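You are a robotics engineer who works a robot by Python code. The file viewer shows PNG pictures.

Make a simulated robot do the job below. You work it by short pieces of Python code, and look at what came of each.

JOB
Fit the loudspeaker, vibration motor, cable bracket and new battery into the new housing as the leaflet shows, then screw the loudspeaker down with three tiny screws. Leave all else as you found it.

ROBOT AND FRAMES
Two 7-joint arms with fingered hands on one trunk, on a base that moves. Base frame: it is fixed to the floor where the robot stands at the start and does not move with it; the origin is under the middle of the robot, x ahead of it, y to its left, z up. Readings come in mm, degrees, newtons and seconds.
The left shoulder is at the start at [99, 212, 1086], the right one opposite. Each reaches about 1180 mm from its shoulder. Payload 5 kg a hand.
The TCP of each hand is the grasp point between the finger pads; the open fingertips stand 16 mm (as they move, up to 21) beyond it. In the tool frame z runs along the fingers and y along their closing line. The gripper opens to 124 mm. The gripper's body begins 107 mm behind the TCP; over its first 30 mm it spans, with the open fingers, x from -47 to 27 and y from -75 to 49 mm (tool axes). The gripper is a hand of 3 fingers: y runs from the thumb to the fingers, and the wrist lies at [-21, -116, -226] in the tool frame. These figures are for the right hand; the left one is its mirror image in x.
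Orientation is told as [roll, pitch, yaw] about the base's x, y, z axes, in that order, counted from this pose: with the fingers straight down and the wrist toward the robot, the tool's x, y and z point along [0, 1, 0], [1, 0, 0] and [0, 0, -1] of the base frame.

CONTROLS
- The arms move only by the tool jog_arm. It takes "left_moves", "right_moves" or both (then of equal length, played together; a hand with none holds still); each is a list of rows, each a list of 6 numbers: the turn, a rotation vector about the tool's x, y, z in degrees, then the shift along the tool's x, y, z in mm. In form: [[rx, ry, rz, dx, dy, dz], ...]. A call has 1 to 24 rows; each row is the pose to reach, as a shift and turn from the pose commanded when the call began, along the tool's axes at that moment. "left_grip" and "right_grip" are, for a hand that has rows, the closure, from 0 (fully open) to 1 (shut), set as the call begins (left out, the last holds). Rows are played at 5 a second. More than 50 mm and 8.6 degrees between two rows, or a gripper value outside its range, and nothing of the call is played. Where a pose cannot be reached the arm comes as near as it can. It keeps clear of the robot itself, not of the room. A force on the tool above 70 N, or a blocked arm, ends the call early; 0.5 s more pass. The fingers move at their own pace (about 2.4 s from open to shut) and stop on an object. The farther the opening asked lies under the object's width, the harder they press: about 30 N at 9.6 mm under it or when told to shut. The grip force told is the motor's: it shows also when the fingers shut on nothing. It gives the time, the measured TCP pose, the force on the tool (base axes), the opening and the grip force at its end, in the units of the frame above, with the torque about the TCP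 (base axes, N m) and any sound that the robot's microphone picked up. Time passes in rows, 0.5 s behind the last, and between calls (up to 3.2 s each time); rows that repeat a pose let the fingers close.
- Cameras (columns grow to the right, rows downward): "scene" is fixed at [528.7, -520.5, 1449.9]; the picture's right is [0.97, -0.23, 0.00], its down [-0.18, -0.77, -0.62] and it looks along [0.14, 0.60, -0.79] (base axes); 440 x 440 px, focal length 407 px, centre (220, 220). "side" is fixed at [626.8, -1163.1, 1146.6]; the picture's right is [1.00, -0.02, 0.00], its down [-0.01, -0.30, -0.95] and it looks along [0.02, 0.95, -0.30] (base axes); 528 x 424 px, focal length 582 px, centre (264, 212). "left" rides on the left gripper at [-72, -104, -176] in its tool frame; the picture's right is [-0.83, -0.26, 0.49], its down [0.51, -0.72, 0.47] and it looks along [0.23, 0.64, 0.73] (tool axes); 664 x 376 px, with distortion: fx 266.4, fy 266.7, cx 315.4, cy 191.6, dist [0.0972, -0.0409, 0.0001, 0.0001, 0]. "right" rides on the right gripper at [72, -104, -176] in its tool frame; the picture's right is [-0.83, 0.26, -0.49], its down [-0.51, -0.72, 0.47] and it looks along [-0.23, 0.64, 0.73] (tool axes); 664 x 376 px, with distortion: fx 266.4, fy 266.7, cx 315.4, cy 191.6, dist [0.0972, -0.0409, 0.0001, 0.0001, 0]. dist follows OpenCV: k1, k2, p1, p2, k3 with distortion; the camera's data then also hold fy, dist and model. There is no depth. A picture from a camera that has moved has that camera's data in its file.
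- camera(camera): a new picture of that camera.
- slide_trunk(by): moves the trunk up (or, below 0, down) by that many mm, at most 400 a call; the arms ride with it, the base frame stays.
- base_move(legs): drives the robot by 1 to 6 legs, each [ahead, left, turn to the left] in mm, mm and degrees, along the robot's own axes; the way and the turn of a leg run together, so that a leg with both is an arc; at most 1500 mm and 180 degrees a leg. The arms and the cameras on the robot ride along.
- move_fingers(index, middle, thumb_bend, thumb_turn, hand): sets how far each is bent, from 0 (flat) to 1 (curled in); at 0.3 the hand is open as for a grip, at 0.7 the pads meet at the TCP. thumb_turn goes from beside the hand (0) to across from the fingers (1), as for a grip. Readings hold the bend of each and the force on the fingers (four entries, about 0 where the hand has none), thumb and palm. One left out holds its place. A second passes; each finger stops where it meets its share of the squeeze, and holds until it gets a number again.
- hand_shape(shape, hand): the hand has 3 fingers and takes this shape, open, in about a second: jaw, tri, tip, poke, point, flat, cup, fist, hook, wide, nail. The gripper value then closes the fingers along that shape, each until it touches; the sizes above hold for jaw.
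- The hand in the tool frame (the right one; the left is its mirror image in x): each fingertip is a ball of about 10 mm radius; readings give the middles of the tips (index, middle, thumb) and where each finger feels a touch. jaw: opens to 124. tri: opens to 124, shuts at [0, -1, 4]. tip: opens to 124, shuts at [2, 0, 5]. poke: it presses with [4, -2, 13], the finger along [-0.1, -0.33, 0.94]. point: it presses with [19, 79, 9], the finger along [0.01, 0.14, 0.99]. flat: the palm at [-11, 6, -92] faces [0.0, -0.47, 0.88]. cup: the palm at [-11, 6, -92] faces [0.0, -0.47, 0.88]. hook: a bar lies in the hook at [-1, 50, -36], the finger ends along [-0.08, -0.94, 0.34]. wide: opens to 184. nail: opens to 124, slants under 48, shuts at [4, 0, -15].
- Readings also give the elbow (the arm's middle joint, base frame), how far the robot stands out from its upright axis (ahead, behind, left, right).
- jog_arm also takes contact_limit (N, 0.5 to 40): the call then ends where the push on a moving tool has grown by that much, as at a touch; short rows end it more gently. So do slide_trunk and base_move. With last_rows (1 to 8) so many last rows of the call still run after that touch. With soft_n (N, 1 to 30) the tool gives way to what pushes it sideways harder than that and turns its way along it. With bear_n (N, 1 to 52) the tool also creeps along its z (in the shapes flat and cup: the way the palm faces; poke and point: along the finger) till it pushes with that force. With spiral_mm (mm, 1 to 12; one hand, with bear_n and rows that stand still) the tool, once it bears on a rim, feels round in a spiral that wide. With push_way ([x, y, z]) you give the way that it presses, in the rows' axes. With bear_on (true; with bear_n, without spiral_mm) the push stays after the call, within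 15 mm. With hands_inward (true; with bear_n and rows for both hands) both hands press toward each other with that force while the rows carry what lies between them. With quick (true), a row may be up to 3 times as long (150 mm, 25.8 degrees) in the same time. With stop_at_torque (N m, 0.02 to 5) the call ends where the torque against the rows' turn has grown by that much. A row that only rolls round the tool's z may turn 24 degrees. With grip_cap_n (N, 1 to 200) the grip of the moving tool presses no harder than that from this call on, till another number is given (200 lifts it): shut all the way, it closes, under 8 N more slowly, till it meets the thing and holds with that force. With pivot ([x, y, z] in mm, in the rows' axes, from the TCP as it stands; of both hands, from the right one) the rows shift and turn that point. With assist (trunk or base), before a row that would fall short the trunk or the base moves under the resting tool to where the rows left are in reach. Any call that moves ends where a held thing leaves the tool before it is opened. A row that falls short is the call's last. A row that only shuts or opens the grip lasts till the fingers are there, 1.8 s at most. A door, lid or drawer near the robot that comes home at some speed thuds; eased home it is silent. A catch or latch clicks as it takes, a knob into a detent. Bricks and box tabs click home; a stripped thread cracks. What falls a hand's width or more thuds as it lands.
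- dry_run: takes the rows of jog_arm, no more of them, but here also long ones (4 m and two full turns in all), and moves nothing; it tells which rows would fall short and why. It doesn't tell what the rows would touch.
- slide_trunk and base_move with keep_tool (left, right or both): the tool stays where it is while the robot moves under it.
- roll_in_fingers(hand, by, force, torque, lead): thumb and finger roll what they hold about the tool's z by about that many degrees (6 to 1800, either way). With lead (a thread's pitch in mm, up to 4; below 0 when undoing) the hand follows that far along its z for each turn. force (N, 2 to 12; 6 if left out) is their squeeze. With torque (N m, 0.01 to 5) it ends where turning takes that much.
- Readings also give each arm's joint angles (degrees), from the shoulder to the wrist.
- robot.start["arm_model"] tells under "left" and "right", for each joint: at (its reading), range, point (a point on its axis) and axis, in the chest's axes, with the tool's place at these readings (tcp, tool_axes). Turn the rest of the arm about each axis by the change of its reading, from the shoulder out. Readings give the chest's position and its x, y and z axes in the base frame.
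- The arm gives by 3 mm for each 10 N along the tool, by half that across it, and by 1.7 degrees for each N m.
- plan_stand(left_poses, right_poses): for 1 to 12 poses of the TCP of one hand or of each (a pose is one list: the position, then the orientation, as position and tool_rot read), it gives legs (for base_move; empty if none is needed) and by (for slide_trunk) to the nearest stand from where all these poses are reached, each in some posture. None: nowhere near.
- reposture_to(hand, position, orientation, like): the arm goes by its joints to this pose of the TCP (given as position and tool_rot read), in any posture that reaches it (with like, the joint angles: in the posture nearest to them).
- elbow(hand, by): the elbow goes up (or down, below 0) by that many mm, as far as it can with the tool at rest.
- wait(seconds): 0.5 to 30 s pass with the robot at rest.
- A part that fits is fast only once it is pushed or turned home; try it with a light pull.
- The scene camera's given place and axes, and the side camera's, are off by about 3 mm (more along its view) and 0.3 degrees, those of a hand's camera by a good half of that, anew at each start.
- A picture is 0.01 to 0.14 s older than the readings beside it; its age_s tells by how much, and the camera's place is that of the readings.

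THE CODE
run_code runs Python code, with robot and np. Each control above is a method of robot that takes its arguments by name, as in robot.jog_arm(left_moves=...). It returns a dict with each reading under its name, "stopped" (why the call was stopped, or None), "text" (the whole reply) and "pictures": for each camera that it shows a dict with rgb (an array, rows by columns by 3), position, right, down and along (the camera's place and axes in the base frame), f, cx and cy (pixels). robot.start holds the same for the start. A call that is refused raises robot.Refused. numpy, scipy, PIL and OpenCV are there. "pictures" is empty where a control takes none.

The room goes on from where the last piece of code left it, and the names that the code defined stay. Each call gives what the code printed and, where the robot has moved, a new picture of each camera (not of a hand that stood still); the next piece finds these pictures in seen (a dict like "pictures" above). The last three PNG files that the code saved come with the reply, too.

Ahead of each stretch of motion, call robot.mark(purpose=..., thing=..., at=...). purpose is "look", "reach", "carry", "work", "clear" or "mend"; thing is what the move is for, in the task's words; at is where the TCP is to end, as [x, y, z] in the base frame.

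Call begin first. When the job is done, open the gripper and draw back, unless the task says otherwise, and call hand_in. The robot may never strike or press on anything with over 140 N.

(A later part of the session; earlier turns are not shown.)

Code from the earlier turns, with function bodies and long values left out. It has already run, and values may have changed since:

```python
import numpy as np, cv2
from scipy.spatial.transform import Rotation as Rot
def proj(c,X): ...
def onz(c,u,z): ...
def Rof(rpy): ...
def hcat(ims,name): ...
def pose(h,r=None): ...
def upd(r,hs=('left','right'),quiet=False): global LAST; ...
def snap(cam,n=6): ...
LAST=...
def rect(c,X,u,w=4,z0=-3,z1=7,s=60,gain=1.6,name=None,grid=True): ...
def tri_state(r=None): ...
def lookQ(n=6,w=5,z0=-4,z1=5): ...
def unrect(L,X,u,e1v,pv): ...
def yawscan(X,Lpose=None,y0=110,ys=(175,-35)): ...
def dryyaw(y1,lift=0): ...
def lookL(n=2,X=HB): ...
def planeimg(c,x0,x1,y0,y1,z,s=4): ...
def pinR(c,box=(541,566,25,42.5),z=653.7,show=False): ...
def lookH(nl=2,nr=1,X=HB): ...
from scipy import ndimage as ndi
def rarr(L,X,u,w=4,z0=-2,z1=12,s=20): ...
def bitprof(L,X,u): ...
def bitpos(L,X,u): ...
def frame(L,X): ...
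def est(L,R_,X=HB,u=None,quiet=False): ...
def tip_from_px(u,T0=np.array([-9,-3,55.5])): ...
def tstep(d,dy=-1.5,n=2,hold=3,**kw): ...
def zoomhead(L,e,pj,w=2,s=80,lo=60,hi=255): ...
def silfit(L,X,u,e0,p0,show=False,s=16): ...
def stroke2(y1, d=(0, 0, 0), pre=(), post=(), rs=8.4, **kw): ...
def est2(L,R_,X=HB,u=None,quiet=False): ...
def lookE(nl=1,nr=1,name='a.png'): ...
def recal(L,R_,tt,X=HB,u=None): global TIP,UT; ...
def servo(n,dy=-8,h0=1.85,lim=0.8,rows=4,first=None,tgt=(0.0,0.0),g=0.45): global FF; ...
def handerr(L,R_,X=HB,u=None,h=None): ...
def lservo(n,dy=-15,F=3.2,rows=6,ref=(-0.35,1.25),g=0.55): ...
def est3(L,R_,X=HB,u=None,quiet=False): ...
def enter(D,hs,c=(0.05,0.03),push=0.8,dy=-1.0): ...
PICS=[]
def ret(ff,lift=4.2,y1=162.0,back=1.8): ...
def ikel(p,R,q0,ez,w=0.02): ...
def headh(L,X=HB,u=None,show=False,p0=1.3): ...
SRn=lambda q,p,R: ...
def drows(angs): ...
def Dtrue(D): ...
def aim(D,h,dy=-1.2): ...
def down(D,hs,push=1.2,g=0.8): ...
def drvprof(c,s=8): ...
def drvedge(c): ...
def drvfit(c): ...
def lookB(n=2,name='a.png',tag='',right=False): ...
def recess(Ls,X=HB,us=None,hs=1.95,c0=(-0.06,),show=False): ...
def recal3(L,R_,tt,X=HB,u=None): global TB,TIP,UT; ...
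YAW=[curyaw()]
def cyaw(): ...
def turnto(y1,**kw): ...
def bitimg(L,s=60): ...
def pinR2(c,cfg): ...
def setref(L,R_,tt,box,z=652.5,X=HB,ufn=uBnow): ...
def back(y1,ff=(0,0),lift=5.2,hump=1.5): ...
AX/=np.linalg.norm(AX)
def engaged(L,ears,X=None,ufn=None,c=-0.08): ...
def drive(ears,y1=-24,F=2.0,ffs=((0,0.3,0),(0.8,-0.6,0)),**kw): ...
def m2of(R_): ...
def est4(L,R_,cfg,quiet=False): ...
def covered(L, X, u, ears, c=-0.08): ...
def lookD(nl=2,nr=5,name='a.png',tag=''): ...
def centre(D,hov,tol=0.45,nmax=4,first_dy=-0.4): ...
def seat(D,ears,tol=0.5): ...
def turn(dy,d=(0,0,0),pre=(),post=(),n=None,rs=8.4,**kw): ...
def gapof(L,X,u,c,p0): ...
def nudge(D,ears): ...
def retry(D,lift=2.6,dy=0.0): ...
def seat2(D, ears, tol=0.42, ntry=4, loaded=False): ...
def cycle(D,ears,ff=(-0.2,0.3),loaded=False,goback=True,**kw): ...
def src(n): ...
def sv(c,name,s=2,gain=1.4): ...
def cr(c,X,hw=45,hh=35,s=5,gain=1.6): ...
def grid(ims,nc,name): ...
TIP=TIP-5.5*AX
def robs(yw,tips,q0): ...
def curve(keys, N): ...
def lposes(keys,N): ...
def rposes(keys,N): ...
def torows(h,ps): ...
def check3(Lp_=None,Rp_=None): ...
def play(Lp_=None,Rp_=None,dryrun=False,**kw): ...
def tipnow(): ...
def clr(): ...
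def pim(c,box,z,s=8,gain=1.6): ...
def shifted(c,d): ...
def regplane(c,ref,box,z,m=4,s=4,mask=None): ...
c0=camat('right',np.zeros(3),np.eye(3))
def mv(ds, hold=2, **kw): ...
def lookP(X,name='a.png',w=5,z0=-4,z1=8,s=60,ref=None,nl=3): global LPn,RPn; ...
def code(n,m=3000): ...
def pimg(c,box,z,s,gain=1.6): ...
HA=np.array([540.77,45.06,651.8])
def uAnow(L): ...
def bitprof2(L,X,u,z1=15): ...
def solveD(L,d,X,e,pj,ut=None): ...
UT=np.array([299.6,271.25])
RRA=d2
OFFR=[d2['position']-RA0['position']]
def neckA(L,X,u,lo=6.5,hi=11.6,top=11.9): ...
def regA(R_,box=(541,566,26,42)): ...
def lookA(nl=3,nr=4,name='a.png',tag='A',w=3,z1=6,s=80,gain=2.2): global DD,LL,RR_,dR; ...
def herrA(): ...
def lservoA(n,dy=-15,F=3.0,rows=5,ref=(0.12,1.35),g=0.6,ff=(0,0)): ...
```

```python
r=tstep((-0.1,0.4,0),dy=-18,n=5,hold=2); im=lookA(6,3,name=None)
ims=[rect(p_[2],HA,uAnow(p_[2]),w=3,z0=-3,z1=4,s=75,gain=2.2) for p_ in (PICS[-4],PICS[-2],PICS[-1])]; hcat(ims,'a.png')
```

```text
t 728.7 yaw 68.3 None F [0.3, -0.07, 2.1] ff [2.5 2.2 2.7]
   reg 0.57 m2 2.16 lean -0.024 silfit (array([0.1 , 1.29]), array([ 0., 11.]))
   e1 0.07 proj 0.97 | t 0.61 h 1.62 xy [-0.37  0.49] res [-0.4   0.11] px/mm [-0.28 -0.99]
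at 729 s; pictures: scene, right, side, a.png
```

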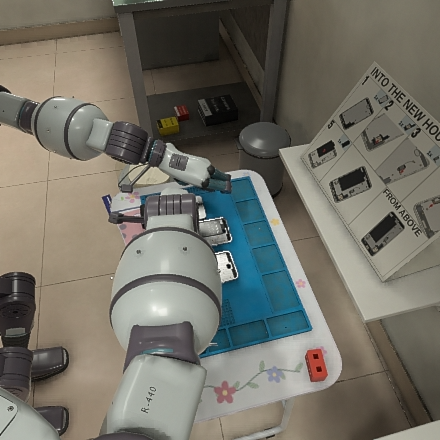

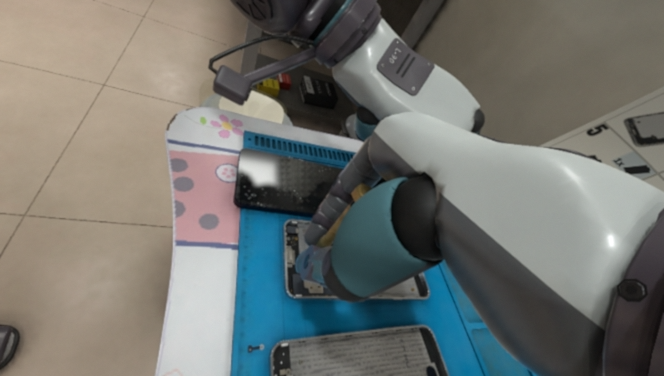

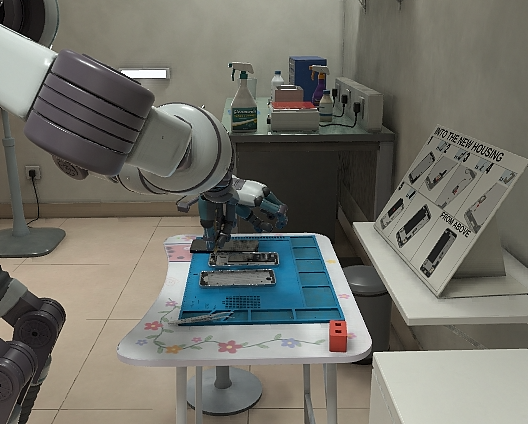

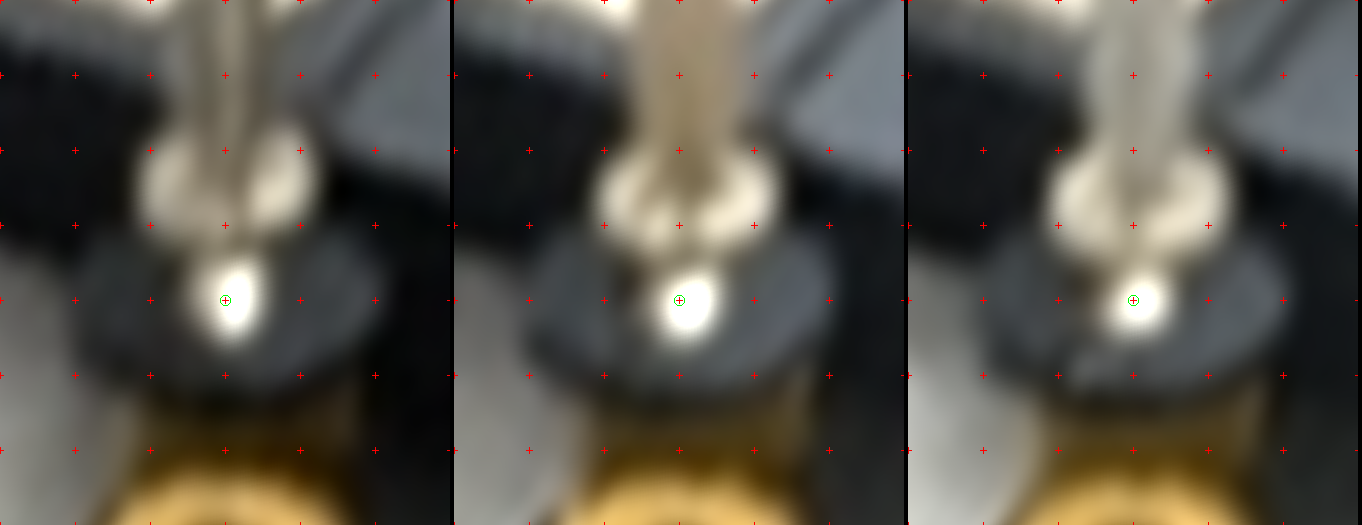

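```python
YAW[0]=68
r=turnto(-24,d=(1.2,-0.1,0),post=[(0,0,0)],bear_n=2.0); im=lookA(6,3); tri_state()
```

```text
t 731.5 yaw -23.9 lean [0.   0.01] None F [-0.1, 0.7, 2.4] ff [2.6 2.  2.8] tip [543.2  46.7 653.4] []
   reg 0.17 m2 2.52 lean -0.055 silfit (array([0.08, 1.32]), array([-1.,  6.]))
   e1 -0.06 proj 1.07 | t 4.46 h 4.44 xy [-2.21  3.87] res [3.37 7.67] px/mm [-0.47  0.21]
centre [-3.5  1.8] gaps im,mt,ti [104. 118. 138.] ff [2.6 2.  2.8] normal [-0.17 -0.06  0.98]
at 732 s; pictures: scene, right, side, a.png
```

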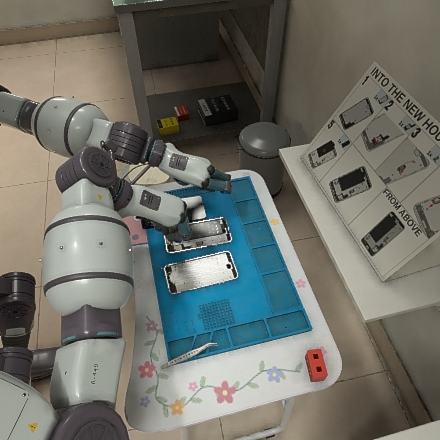

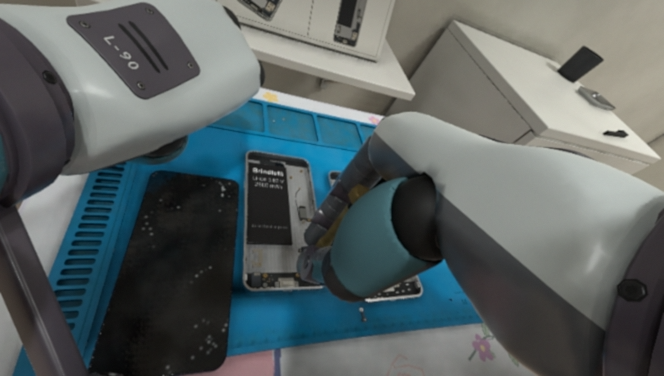

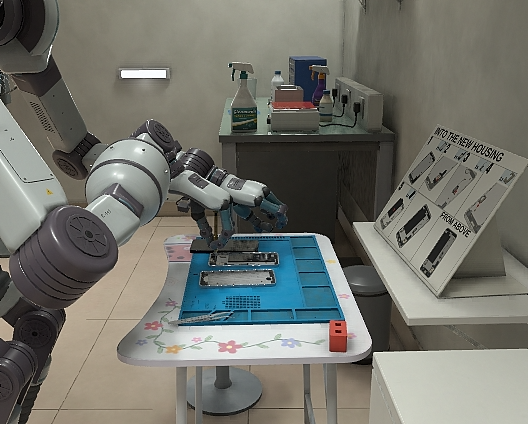

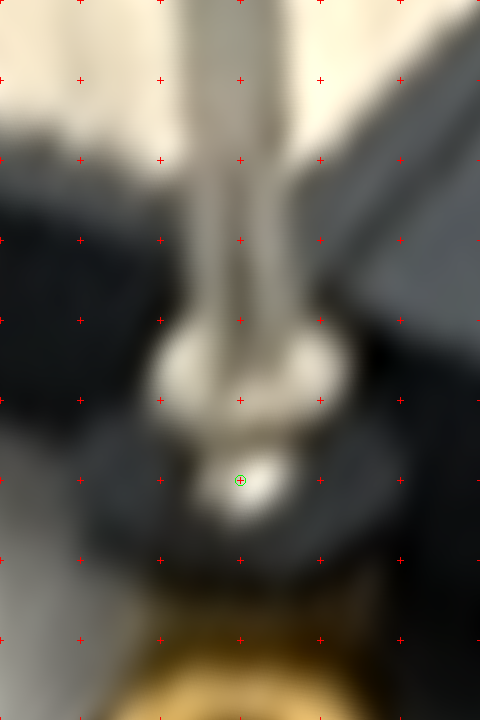

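```python
def back2(y1,ff=(0,0),pre=(0,0),lift=5.2,hump=1.5,drop=0):
    p,R0_=pose('right'); tot=y1-cyaw(); n=21; ff=np.array([ff[0],ff[1],0.]); pr=np.array([pre[0],pre[1],0.]); z=np.array([0,0,1.])
    a=R0_@AX; E=np.cross(a,[0,0,-1.])*0.7
    seq=[(0,0,pr+0.3*lift*z),(0,0,pr+lift*z)]+[(tot*k/n,k/n,pr+(lift+hump*np.sin(np.pi*k/n)**0.5)*z+ff*k/n) for k in range(1,n)]+[(tot,1,pr+(lift-drop)*z+ff)]*2
    rows=[]
    for an,f,d in seq:
        Q=R0_.T@Rot.from_rotvec([0,0,np.radians(an)]).as_matrix()@Rot.from_rotvec(E*f).as_matrix()@R0_; rv=Rot.from_matrix(Q).as_rotvec(degrees=True)
        if an>90 and rv@(R0_.T@z)<0: rv=rv*(1-360/np.linalg.norm(rv))
        rows.append([float(x) for x in np.r_[rv,R0_.T@d]])
    r=robot.jog_arm(right_moves=rows,pivot=[float(x) for x in TIP],quick=True); upd(r,('right',),quiet=True); YAW[0]=y1
    p,R=pose('right'); print('BACK t',r['t'],'yaw %.1f'%cyaw(),'lean',(R@AX)[:2].round(3),r['stopped'],'ff',np.array(r['right_finger forces'])[[0,1,4]],'tip',(p+R@TIP).round(1),'elbow',r['right_elbow'],[l for l in r['text'].split('\n') if 'short' in l or 'sound' in l]); return r
YREL=cyaw()
r=back2(YREL+270.5,pre=(-1.2,-1.2),ff=(-0.7,0)); im=lookA(4,6,z1=13,s=55); sv(RR_,'b.png',2,1.3)
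```

```text
BACK t 736.5 yaw 246.7 lean [0. 0.] None ff [2.3 1.5 2.3] tip [541.2  45.9 659. ] elbow [552.5, -225.7, 1100.9] []
   reg 0.78 m2 2.64 lean -0.004 silfit (array([-0.2,  4.2]), array([-0., 53.]))
   e1 -0.27 proj 2.77 | t 2.08 h 4.83 xy [-0.83  1.92] res [-0.07  0.09] px/mm [0.68 0.54]
at 737 s; pictures: scene, right, side, a.png, b.png
```

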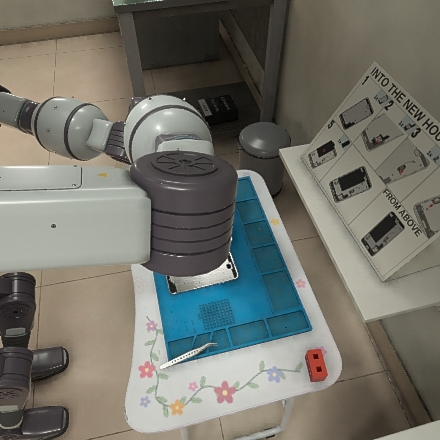

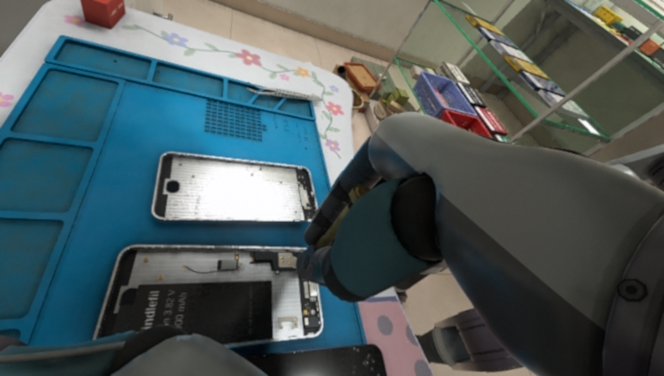

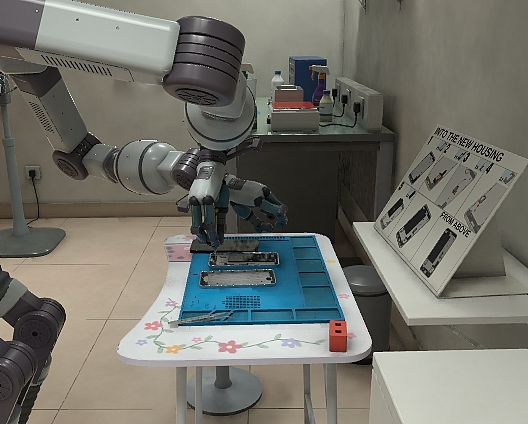

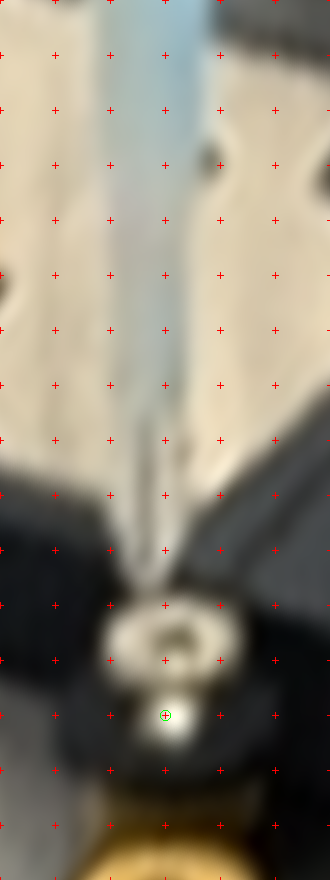

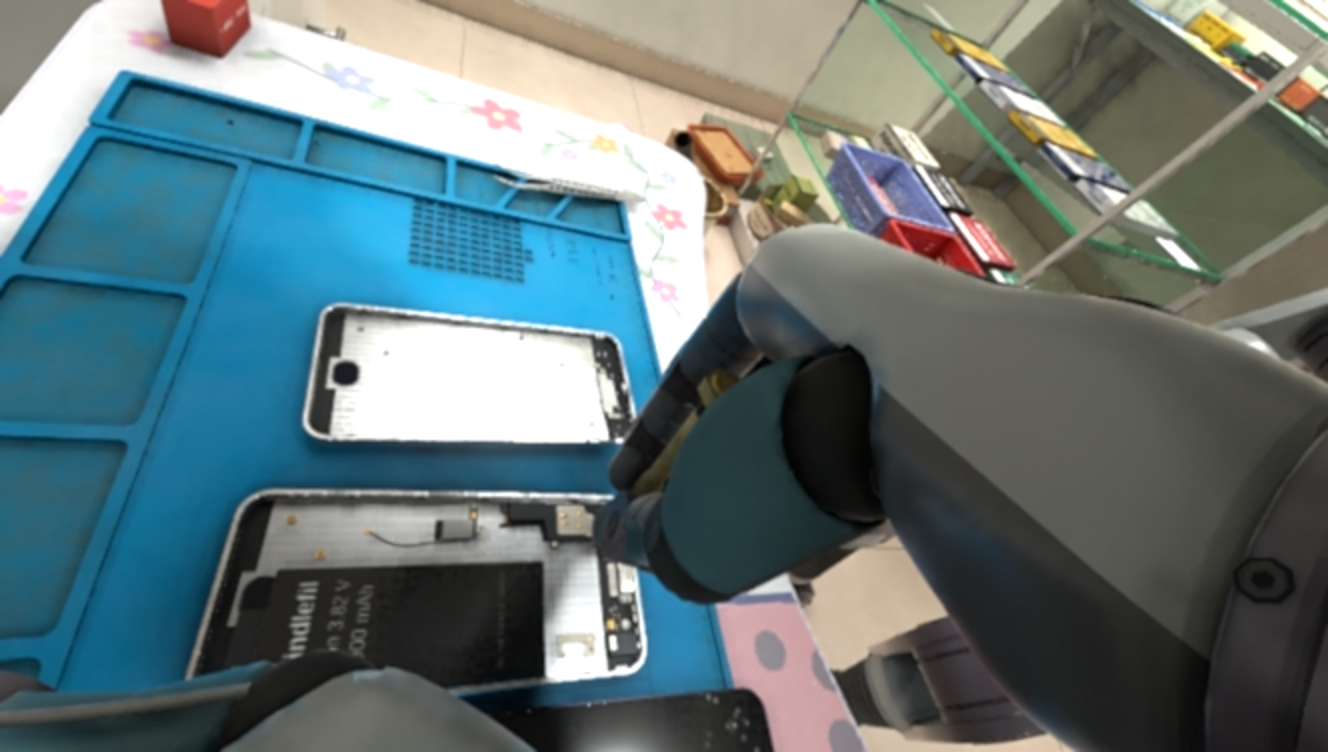

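```python
tri_state()
# reference for the re-entry yaw
RRA2,q=regplane(shifted(RR_,OFFR[0]),RRA,(546,566,26,42),653.7,m=4); print(q,RRA2['position']-RR_['position']); OFF2=RRA2['position']-RR_['position']
I=planeimg(RRA2,558,566,42,49,652.35,10).mean(2); pimg(RRA2,(536,576,22,52),652.35,20).save('b.png')
CA=np.array([-0.28,0.24]); KM=np.array([1.55,1.3]); UT2=UT.copy(); M22=1.37
def lookD2(nl=2,nr=5,name='a.png',tag='',s=45,z1=6):
    global LL,RR_,DD,dR,MM
    LL=snap('left',nl); RR_=snap('right',nr); u=uAnow(LL); e,pj,ln=neckA(LL,HA,u); dR,q=regplane(shifted(RR_,OFF2),RRA2,(548,585,26,47),653.2,m=4); MM=m2of(RR_)
    print('   reg',q,'m2 %.2f'%MM,'lean %.3f'%ln,end=''); DD=solveD(LL,dR,HA,e,pj,UT2+(MM-M22)*KM)
    PICS.append((LAST['t'],tag,LL,RR_,DD,LAST.get('right_mean force'))); return rect(LL,HA,u,w=3,z0=-3,z1=z1,s=s,gain=2.0,name=name)
im=lookD2(); d=np.r_[CA-DD[:2],3.7-DD[2]]; print(d)
r=turn(-0.35,d=d,n=2,post=[(0,0,0)]*2); im=lookD2(s=70)
```

```text
centre [-3.7  2.5] gaps im,mt,ti [109. 116. 135.] ff [2.3 1.5 2.3] normal [-0.17 -0.06  0.98]
0.84 [-0.84 -0.66  0.  ]
   reg 0.98 m2 2.74 lean -0.004   e1 -0.26 proj 2.72 | t 3.03 h 5.44 xy [-1.32  2.74] res [-0.08  0.1 ] px/mm [0.68 0.54]
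[ 1.04 -2.5  -1.74]
t 737.4 yaw 246.4 lean [0. 0.] None F [0.42, -0.11, -0.65] ff [2.4 1.6 2.4] tip [542.4  44.2 656.1] []
   reg 0.93 m2 2.73 lean -0.002   e1 0.14 proj 3.77 | t 0.96 h 5.27 xy [-0.6   0.76] res [-0.46  0.58] px/mm [0.69 0.54]
at 737 s; pictures: scene, side, b.png, a.png
```

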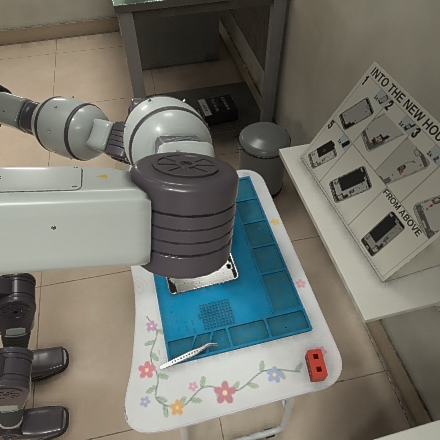

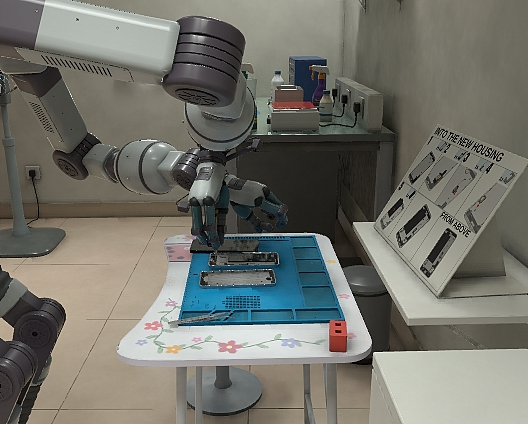

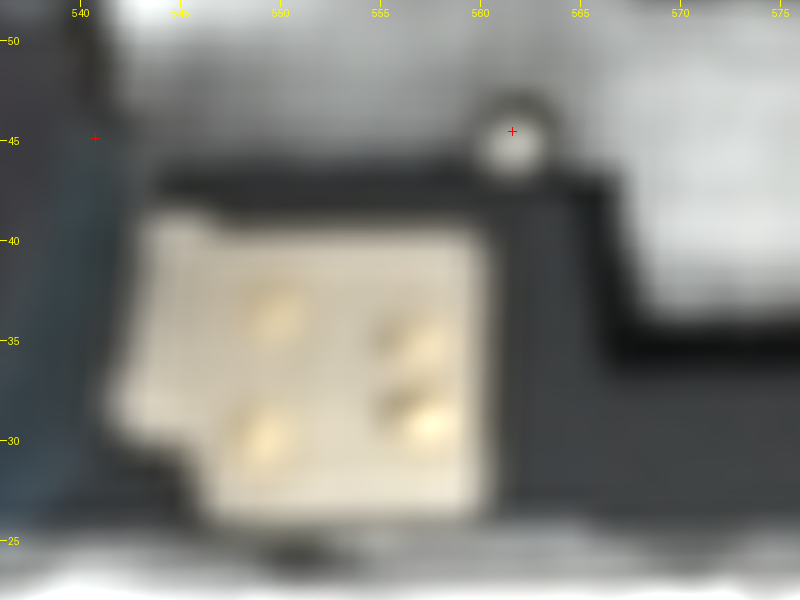

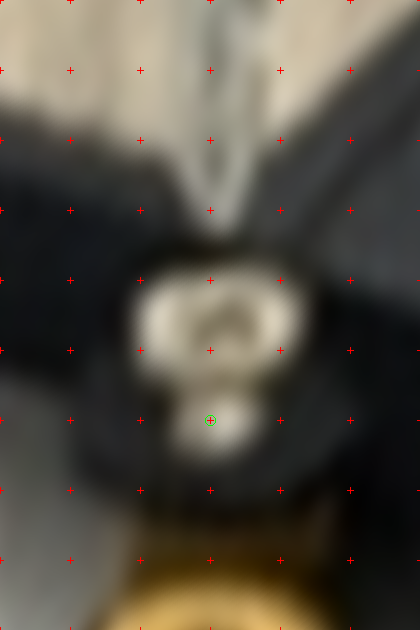

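```python
def tipend(L,X,u,e,top):
    I,a,b=rarr(L,X,u,w=3,z0=-1,z1=5); g=ndi.gaussian_filter(I[...,0],1.0); c=g[:,abs(a-e)<0.15].mean(1)[::-1]; b=b[::-1]
    side=np.minimum(g[:,abs(a-e-0.9)<0.1].mean(1),g[:,abs(a-e+0.9)<0.1].mean(1))[::-1]
    m=(b>top-0.1)&(b<3.6); gr=np.gradient(c)*m; k=gr.argmax(); w=np.clip(gr-0.5*gr[k],0,None)*(abs(b-b[k])<0.4); pe=(w*b).sum()/w.sum()
    lo=c[(b>pe-0.5)&(b<pe)].min(); hi=c[(b>pe)&(b<pe+0.6)].max()
    row=g[::-1][(b>pe+0.15)&(b<pe+0.5)].mean(0); w=np.clip(row-0.5*(row[abs(a-e)<0.5].max()+lo),0,None)*(abs(a-e)<0.8)
    return pe+0.47,lo/hi,(w*a).sum()/max(w.sum(),1e-6)
for p_ in PICS[-3:]: print(np.round(tipend(p_[2],HA,uAnow(p_[2]),neckA(p_[2],HA,uAnow(p_[2]))[0],2.2),2))
RRA2=shifted(RRA2,[0,0.6,0]); OFF2=OFF2+[0,0.6,0]
def lookD2(nl=3,nr=5,name='a.png',tag='',s=45,z1=6,again=False):
    global LL,RR_,DD,dR,MM
    if not again: LL=snap('left',nl); RR_=snap('right',nr)
    u=uAnow(LL); e,pj,ln=neckA(LL,HA,u); pt,ratio,et=tipend(LL,HA,u,e,EARS[0]+0.85)
    if ratio<0.6 and abs(et-e)<0.3: pj=pt; e=(e+et)/2
    dR,q=regplane(shifted(RR_,OFF2),RRA2,(548,585,26,47),653.2,m=4); MM=m2of(RR_)
    print('   reg',q,'m2 %.2f'%MM,'lean %.3f'%ln,'tip %.2f'%ratio,end=''); DD=solveD(LL,dR,HA,e,pj,UT2+(MM-M22)*KM)
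    PICS.append((LAST['t'],tag,LL,RR_,DD,LAST.get('right_mean force'))); return rect(LL,HA,u,w=3,z0=-3,z1=z1,s=s,gain=2.0,name=name)
EARS=[1.35]; im=lookD2(again=True)
```

```text
[ 2.89  0.8  -0.13]
[ 2.89  0.8  -0.14]
[3.16 0.27 0.14]
   reg 0.93 m2 2.73 lean -0.002 tip 0.27   e1 0.14 proj 3.16 | t 1.43 h 4.86 xy [-0.85  1.16] res [-0.53  0.68] px/mm [0.69 0.54]
at 737 s; pictures: a.png
```

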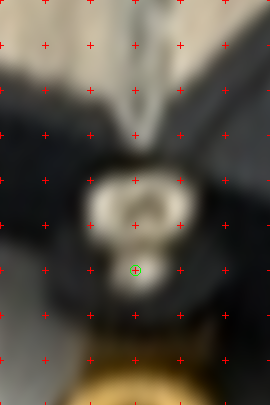

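```python
e1,t,se=frame(LL,HA)
r=turn(-0.35,d=-0.95*t+[0,0,-0.9],n=1,post=[(0,0,0)]*2); im=lookD2(s=70)
```

```text
t 738.1 yaw 245.9 lean [0. 0.] None F [0.12, 0.03, -0.43] ff [2.3 1.5 2.3] tip [542.5  43.3 655.2] []
   reg 0.92 m2 2.65 lean 0.007 tip 0.38   e1 0.17 proj 3.11 | t -0.15 h 3.69 xy [-0.07 -0.21] res [-0.57  0.74] px/mm [0.71 0.54]
at 738 s; pictures: scene, side, a.png
```

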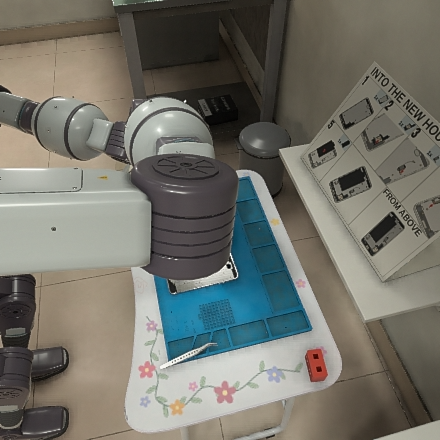

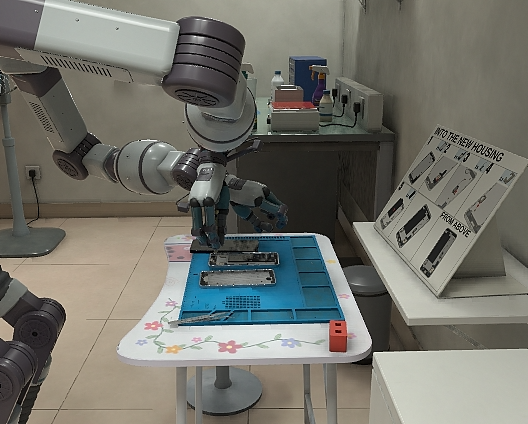

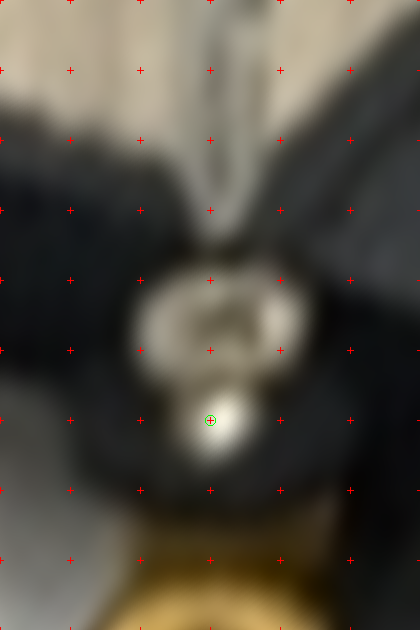

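```python
r=turn(0.3,pre=[tuple(0.2*t+[0,0,-1.1])],d=(0,0,-1.35),n=1,post=[(0,0,0)]*3); im=lookD2(s=70)
```

```text
t 739.2 yaw 245.9 lean [0. 0.] None F [0.06, 0.1, 0.21] ff [2.3 1.6 2.4] tip [542.3  43.5 653.4] []
   reg 0.93 m2 2.81 lean 0.002 tip 0.93   e1 0.02 proj 1.37 | t -0.01 h 1.67 xy [-0.02 -0.02] res [-0.6   0.78] px/mm [0.71 0.54]
at 740 s; pictures: scene, side, a.png
```

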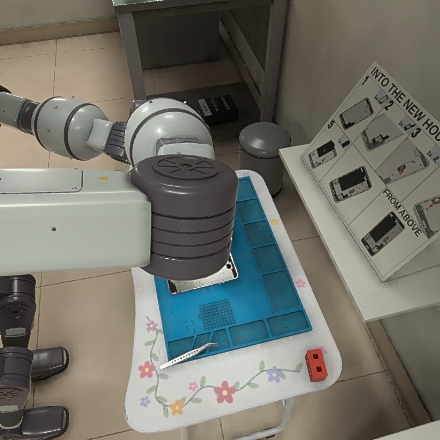

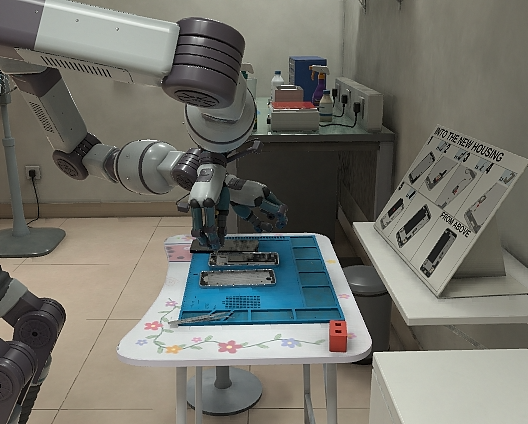

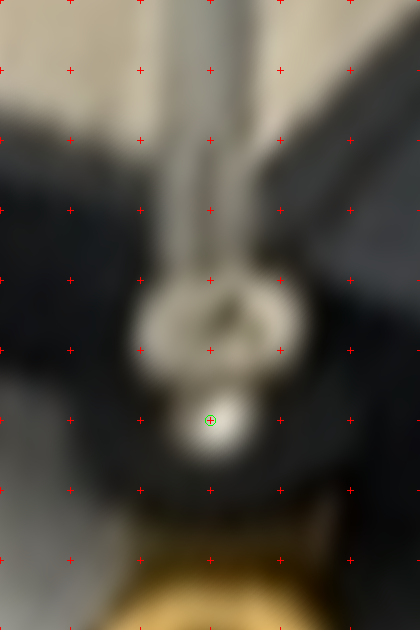

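```python
r=turn(0,pre=[tuple(-0.6*t+0.1*e1),tuple(-1.15*t+0.15*e1+[0,0,-0.15])],d=(0,0,-0.6),n=1,post=[(0,0,0)]*3); im=lookD2(s=70)
```

```text
t 740.8 yaw 245.9 lean [0. 0.] None F [0.04, -0.2, 2.09] ff [2.3 1.7 2.5] tip [543.   41.1 652.5] []
   reg 0.94 m2 3.00 lean 0.019 tip 0.84   e1 0.12 proj 1.22 | t -0.25 h 1.31 xy [ 0.03 -0.28] res [-0.13  0.17] px/mm [0.71 0.55]
at 741 s; pictures: scene, side, a.png
```

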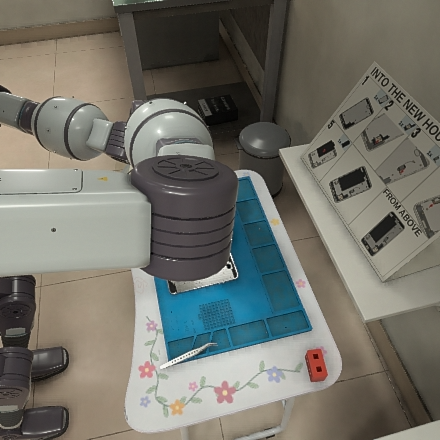

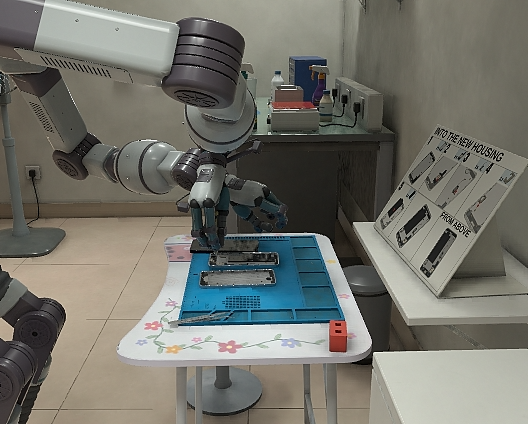

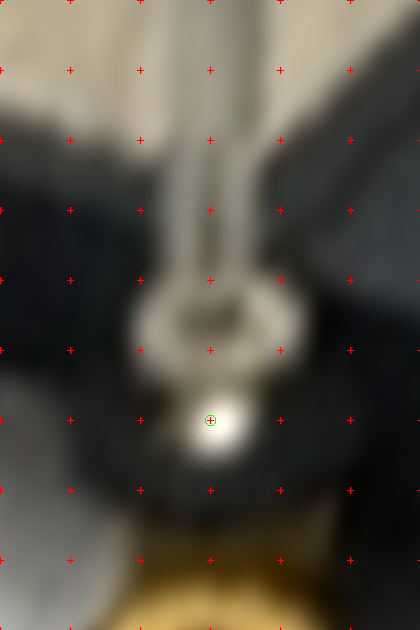

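```python
UTnew=UT+(2.75-1.37)*KM+0.8*np.array([0.71,0.54])-np.array([-0.55,0.72]); print(UTnew)
def dtip(du):
    b1=np.cross(AX,[0,1,0.]); b1/=np.linalg.norm(b1); b2=np.cross(AX,b1); J=np.array([proj(c0,TIP+b)-proj(c0,TIP) for b in (b1,b2)]).T; k=np.linalg.solve(J,du); return k[0]*b1+k[1]*b2
dT=dtip(UTnew-UT); p,R=pose('right'); print('tool',dT.round(2),'base',(R@dT).round(2))
TIP0=TIP.copy(); AX0=AX.copy(); UT2=UTnew.copy(); M22=2.75
TIP=TIP0+0.5*dT; AX=AX0+0.5*dT/44*0.7; AX/=np.linalg.norm(AX)
def headA(L,p0):
    u=uAnow(L); I,a,b=rarr(L,HA,u,w=3,z0=-4,z1=4,s=20); g=ndi.gaussian_filter(I[...,0],1.0)
    def edge(prof,bb,lo,hi,sg):
        gr=sg*np.gradient(prof)*((bb>lo)&(bb<hi)); k=gr.argmax(); w=np.clip(gr-0.5*gr[k],0,None)*(abs(bb-bb[k])<0.5); return (w*bb).sum()/w.sum()
    ears=[]
    for sgn in (-1,1):
        pr=g[:,abs(a-0.12-sgn*0.85)<0.13].mean(1); ears.append((edge(pr,b,p0,p0+1.3,1)+edge(pr,b,p0-1.3,p0,-1))/2)
    boss=edge(g[:,abs(a-0.1)<0.6].mean(1),b,-3.0,-1.9,-1)
    return np.round([np.mean(ears),boss,np.mean(ears)-boss],2)
print('before',headA(LL,1.3))
def half(y,d,F=2.0,hold=0,**kw):
    global LL,RR_
    r=turnto(y,d=d,post=[(0,0,0)]*hold,bear_n=F,**kw); LL=snap('left',2); RR_=snap('right',2); u=uAnow(LL); e,pj,ln=neckA(LL,HA,u); hd=headA(LL,EARS[0]); PICS.append((LAST['t'],'stroke',LL,RR_,None,None))
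    print('    head',hd,'bit e1 %.2f proj %.2f lean %.3f m2 %.2f'%(e,pj,ln,m2of(RR_)),r['right_ft_torque'],r['right_fingertips'][:2])
    ok=abs(e-0.1-1.5*ln)<0.3 and -0.7<pj-hd[0]<0.1 and not r['stopped']; return ok,rect(LL,HA,u,w=3,z0=-3,z1=5,s=60,gain=2.0),hd
ok,im1,hd=half(111,0.5*t+0.5*(R@dT)*[1,1,0]+[0,0.2,0]); im1.save('a.png'); print(ok)
```

```text
[302.86 272.76]
tool [-3.34 -0.07 -0.54] base [-3.06  1.45 -0.  ]
before [ 1.31 -2.96  4.28]
t 744.9 yaw 111.1 lean [-0.02  0.  ] None F [-1.0, -0.1, 2.6] ff [2.7 2.  2.9] tip [540.4  44.7 651.8] []
    head [ 1.37 -2.96  4.33] bit e1 1.39 proj 0.72 lean 0.085 m2 4.35 [-0.02, 0.01, -0.03] [[2.9, 13.5, 4.8], [-16.6, 5.3, 0.9]]
False
at 745 s; pictures: scene, right, side, a.png
```

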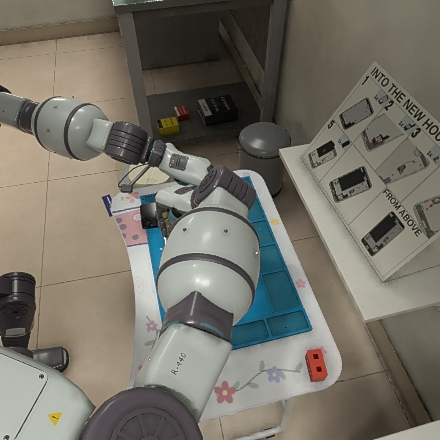

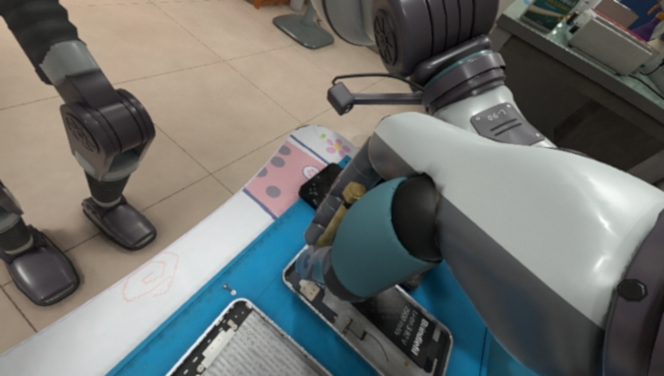

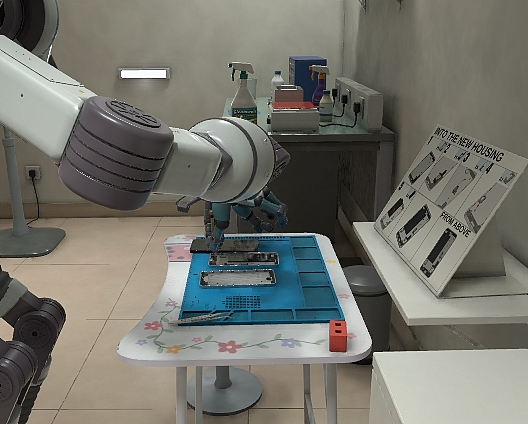

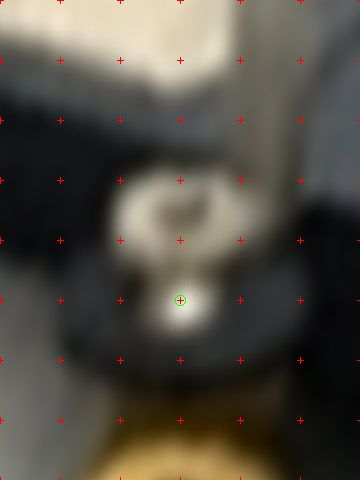

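```python
TIP=TIP0.copy(); AX=AX0.copy()
robot.mark(purpose='mend',thing='screwdriver (straighten it in the fingers)',at=[float(x) for x in pose('right')[0]+[2.7,2.0,0]])
r=mv([(0.9,0.7,0.1),(1.8,1.4,0.2),(2.7,2.0,0.2)],hold=3); im=lookA(3,4,z1=12,s=55); tri_state(); sv(RR_,'b.png',2,1.3); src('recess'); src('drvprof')
```

```text
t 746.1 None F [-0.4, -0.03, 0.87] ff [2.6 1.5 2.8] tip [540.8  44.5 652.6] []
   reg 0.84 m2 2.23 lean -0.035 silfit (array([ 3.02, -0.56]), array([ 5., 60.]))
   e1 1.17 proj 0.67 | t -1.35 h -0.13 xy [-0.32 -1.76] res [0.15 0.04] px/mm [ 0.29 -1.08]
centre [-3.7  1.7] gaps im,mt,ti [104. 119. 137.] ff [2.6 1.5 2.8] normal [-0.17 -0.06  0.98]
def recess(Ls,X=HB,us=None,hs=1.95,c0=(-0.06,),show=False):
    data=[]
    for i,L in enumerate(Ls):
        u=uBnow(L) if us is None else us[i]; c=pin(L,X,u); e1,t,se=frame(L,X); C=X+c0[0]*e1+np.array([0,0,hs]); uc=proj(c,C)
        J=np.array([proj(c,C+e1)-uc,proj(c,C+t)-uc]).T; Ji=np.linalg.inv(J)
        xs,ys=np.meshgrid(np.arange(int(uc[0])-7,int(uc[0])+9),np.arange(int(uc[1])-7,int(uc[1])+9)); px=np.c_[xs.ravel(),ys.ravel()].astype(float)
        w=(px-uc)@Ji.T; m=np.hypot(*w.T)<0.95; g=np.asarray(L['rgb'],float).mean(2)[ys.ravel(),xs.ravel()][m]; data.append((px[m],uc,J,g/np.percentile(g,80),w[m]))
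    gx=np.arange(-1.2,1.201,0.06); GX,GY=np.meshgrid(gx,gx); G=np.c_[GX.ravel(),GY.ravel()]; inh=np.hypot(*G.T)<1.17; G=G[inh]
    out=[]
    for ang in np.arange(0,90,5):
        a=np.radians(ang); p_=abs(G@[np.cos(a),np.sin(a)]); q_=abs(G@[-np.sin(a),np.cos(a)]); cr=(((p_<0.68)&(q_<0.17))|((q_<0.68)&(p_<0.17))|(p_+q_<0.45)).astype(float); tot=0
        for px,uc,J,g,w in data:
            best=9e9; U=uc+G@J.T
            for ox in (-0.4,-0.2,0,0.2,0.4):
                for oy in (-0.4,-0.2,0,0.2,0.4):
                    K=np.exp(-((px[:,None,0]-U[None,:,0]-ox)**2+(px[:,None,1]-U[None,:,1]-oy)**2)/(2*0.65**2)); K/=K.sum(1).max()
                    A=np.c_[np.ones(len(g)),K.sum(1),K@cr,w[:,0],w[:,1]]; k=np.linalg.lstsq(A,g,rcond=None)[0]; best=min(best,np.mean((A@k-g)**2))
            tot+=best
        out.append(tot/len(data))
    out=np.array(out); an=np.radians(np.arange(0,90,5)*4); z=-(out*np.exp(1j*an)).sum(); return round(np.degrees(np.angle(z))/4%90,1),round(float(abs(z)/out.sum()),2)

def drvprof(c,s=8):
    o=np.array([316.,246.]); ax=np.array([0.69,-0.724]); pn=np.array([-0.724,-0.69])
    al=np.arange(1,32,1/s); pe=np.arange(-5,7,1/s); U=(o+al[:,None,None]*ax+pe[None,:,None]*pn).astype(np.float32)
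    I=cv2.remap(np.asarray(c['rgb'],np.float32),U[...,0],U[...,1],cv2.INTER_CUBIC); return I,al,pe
at 746 s; pictures: scene, side, a.png, b.png
```

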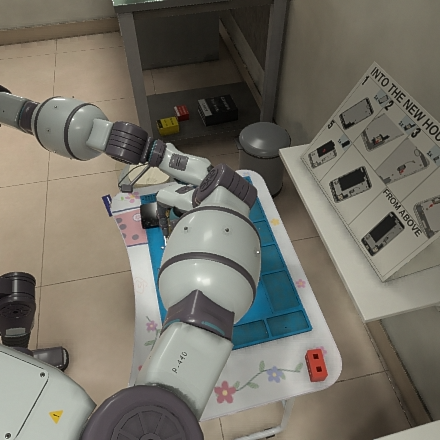

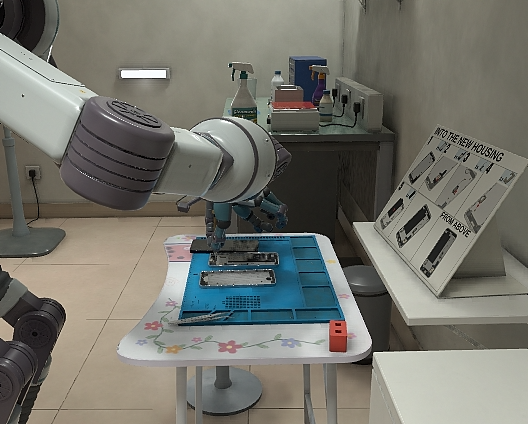

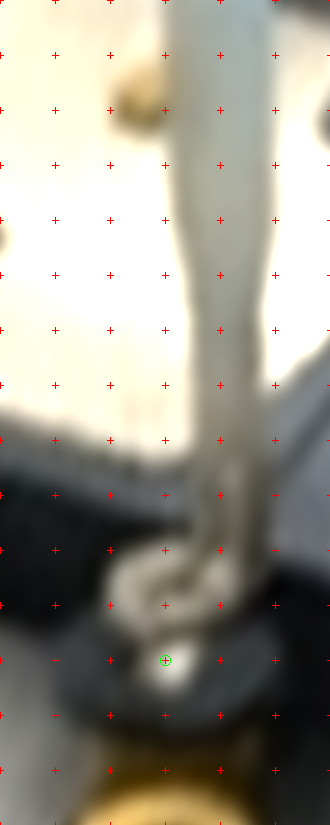

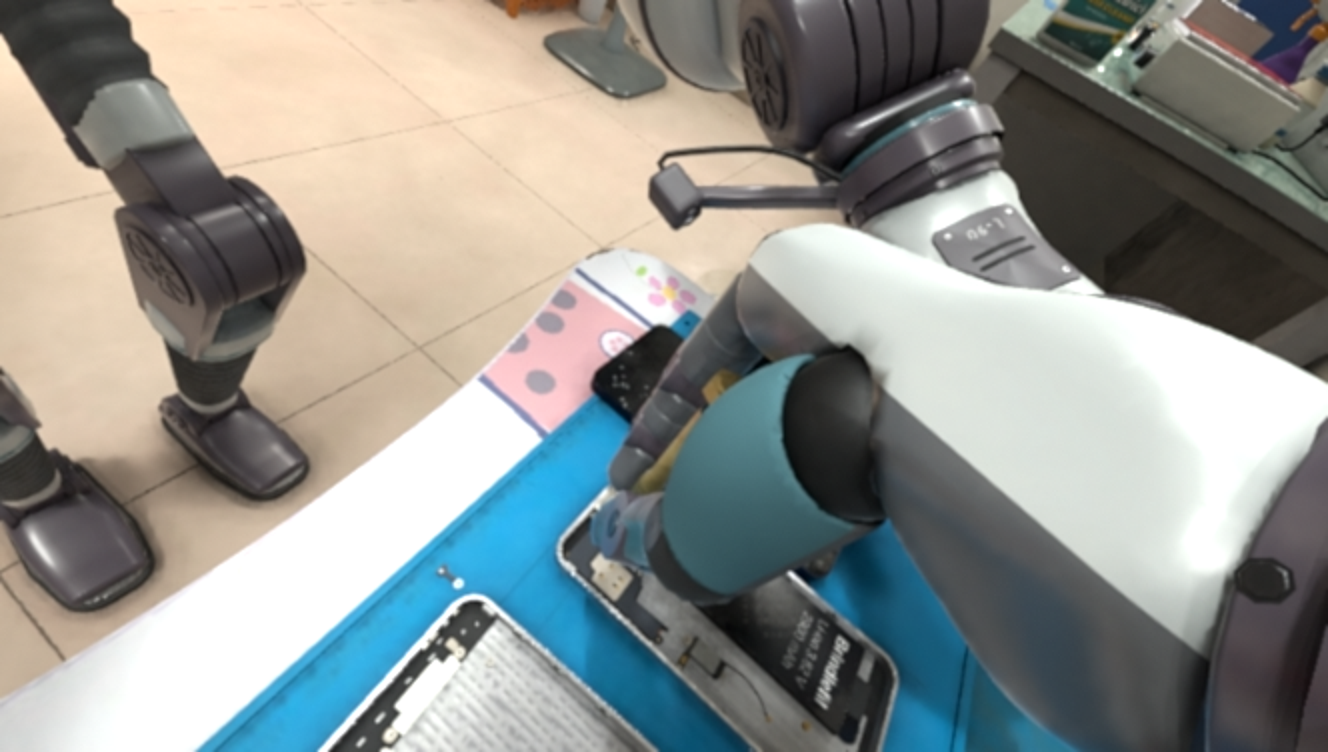

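```python
def yawof(st):
    R=Rof(st['right_tool_rot']); return np.degrees(np.arctan2(R[1,1],R[0,1]))
for p_ in PICS:
    if p_[0]>718 and p_[3] is not None:
        st=p_[3]['st']; y=yawof(st); y=y+360 if y<-60 else y
        if y>200: d,q=regplane(shifted(p_[3],OFF2),RRA2,(548,585,26,47),653.2,m=4)
        elif y>80: d,q=regA(p_[3])
        else: d,q=regplane(shifted(p_[3],OFFR[0]),RRA,(562,600,50,75),653.5,m=5)
        kin=np.array(st['right_position'])+Rof(st['right_tool_rot'])@TIP0
        N=onz(d,UT,653.3); print(p_[0],round(y),q,'N',(N-HA)[:2].round(2),'kin',(kin-HA).round(1),'m2 %.2f'%m2of(p_[3]),'off',(d['position']-p_[3]['position'])[:2].round(1))
Lq1=snap('left',10)
for L in ([p_[2] for p_ in PICS if abs(p_[0]-737.4)<0.05][-1:],[p_[2] for p_ in PICS if abs(p_[0]-738.1)<0.05],[p_[2] for p_ in PICS if abs(p_[0]-744.9)<0.05],[Lq1]):
    print(recess(L,HA,[uAnow(l) for l in L],hs=1.75,c0=(0.13,)))
```

```text
718.7 164 0.93 N [-0.26  0.06] kin [-0.3  1.8  3.7] m2 1.34 off [-1.9  0.9]
720.4 149 0.92 N [-0.18 -0.91] kin [0.  0.6 1.6] m2 1.77 off [-0.8 -0.1]
722.0 134 0.93 N [-0.29 -0.43] kin [1.  1.7 1.8] m2 1.59 off [-1.1  1.8]
723.4 118 0.91 N [-0.23  0.29] kin [-0.7  2.8  1.8] m2 1.32 off [0.7 1.5]
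725.0 102 0.86 N [-1.05  0.18] kin [0.7 2.  2.3] m2 2.04 off [-0.6  0.2]
726.8 86 0.77 N [-0.26 -0.38] kin [0.4 2.8 1.4] m2 0.93 off [2.  3.1]
728.7 68 0.34 N [-3.88  3.96] kin [0.1 2.7 1.3] m2 2.16 off [-3.1  6.9]
731.5 -24 0.79 N [1.14 1.36] kin [2.4 1.6 1.6] m2 2.52 off [ 2.8 -0.7]
736.5 247 0.98 N [-0.74  0.44] kin [0.5 0.8 7.2] m2 2.64 off [-0.9 -0. ]
736.5 247 0.98 N [-0.74  0.43] kin [0.5 0.8 7.2] m2 2.74 off [-0.9 -0. ]
737.4 246 0.93 N [ 0.41 -1.02] kin [ 1.7 -0.9  4.3] m2 2.73 off [-0.1  0.4]
737.4 246 0.93 N [ 0.41 -1.02] kin [ 1.7 -0.9  4.3] m2 2.73 off [-0.1  0.4]
738.1 246 0.92 N [ 1.51 -1.85] kin [ 1.8 -1.7  3.4] m2 2.65 off [-1.4  0.3]
739.2 246 0.93 N [ 2.63 -1.1 ] kin [ 1.6 -1.5  1.6] m2 2.81 off [-0.3 -0.6]
740.8 246 0.94 N [ 2.48 -2.06] kin [ 2.3 -3.9  0.7] m2 3.00 off [-1.4 -0.9]
744.9 111 0.8 N [-4.06 -4.46] kin [-2.  -0.9  0.1] m2 4.35 off [-1.1  1.8]
746.1 111 0.84 N [-1.13 -2.54] kin [ 0.1 -0.6  0.8] m2 2.23 off [-0.7  2.2]
(np.float64(34.9), 0.28)
(np.float64(38.4), 0.23)
(np.float64(25.2), 0.24)
(np.float64(35.7), 0.13)
at 746 s; pictures: none, as the robot has not moved
```

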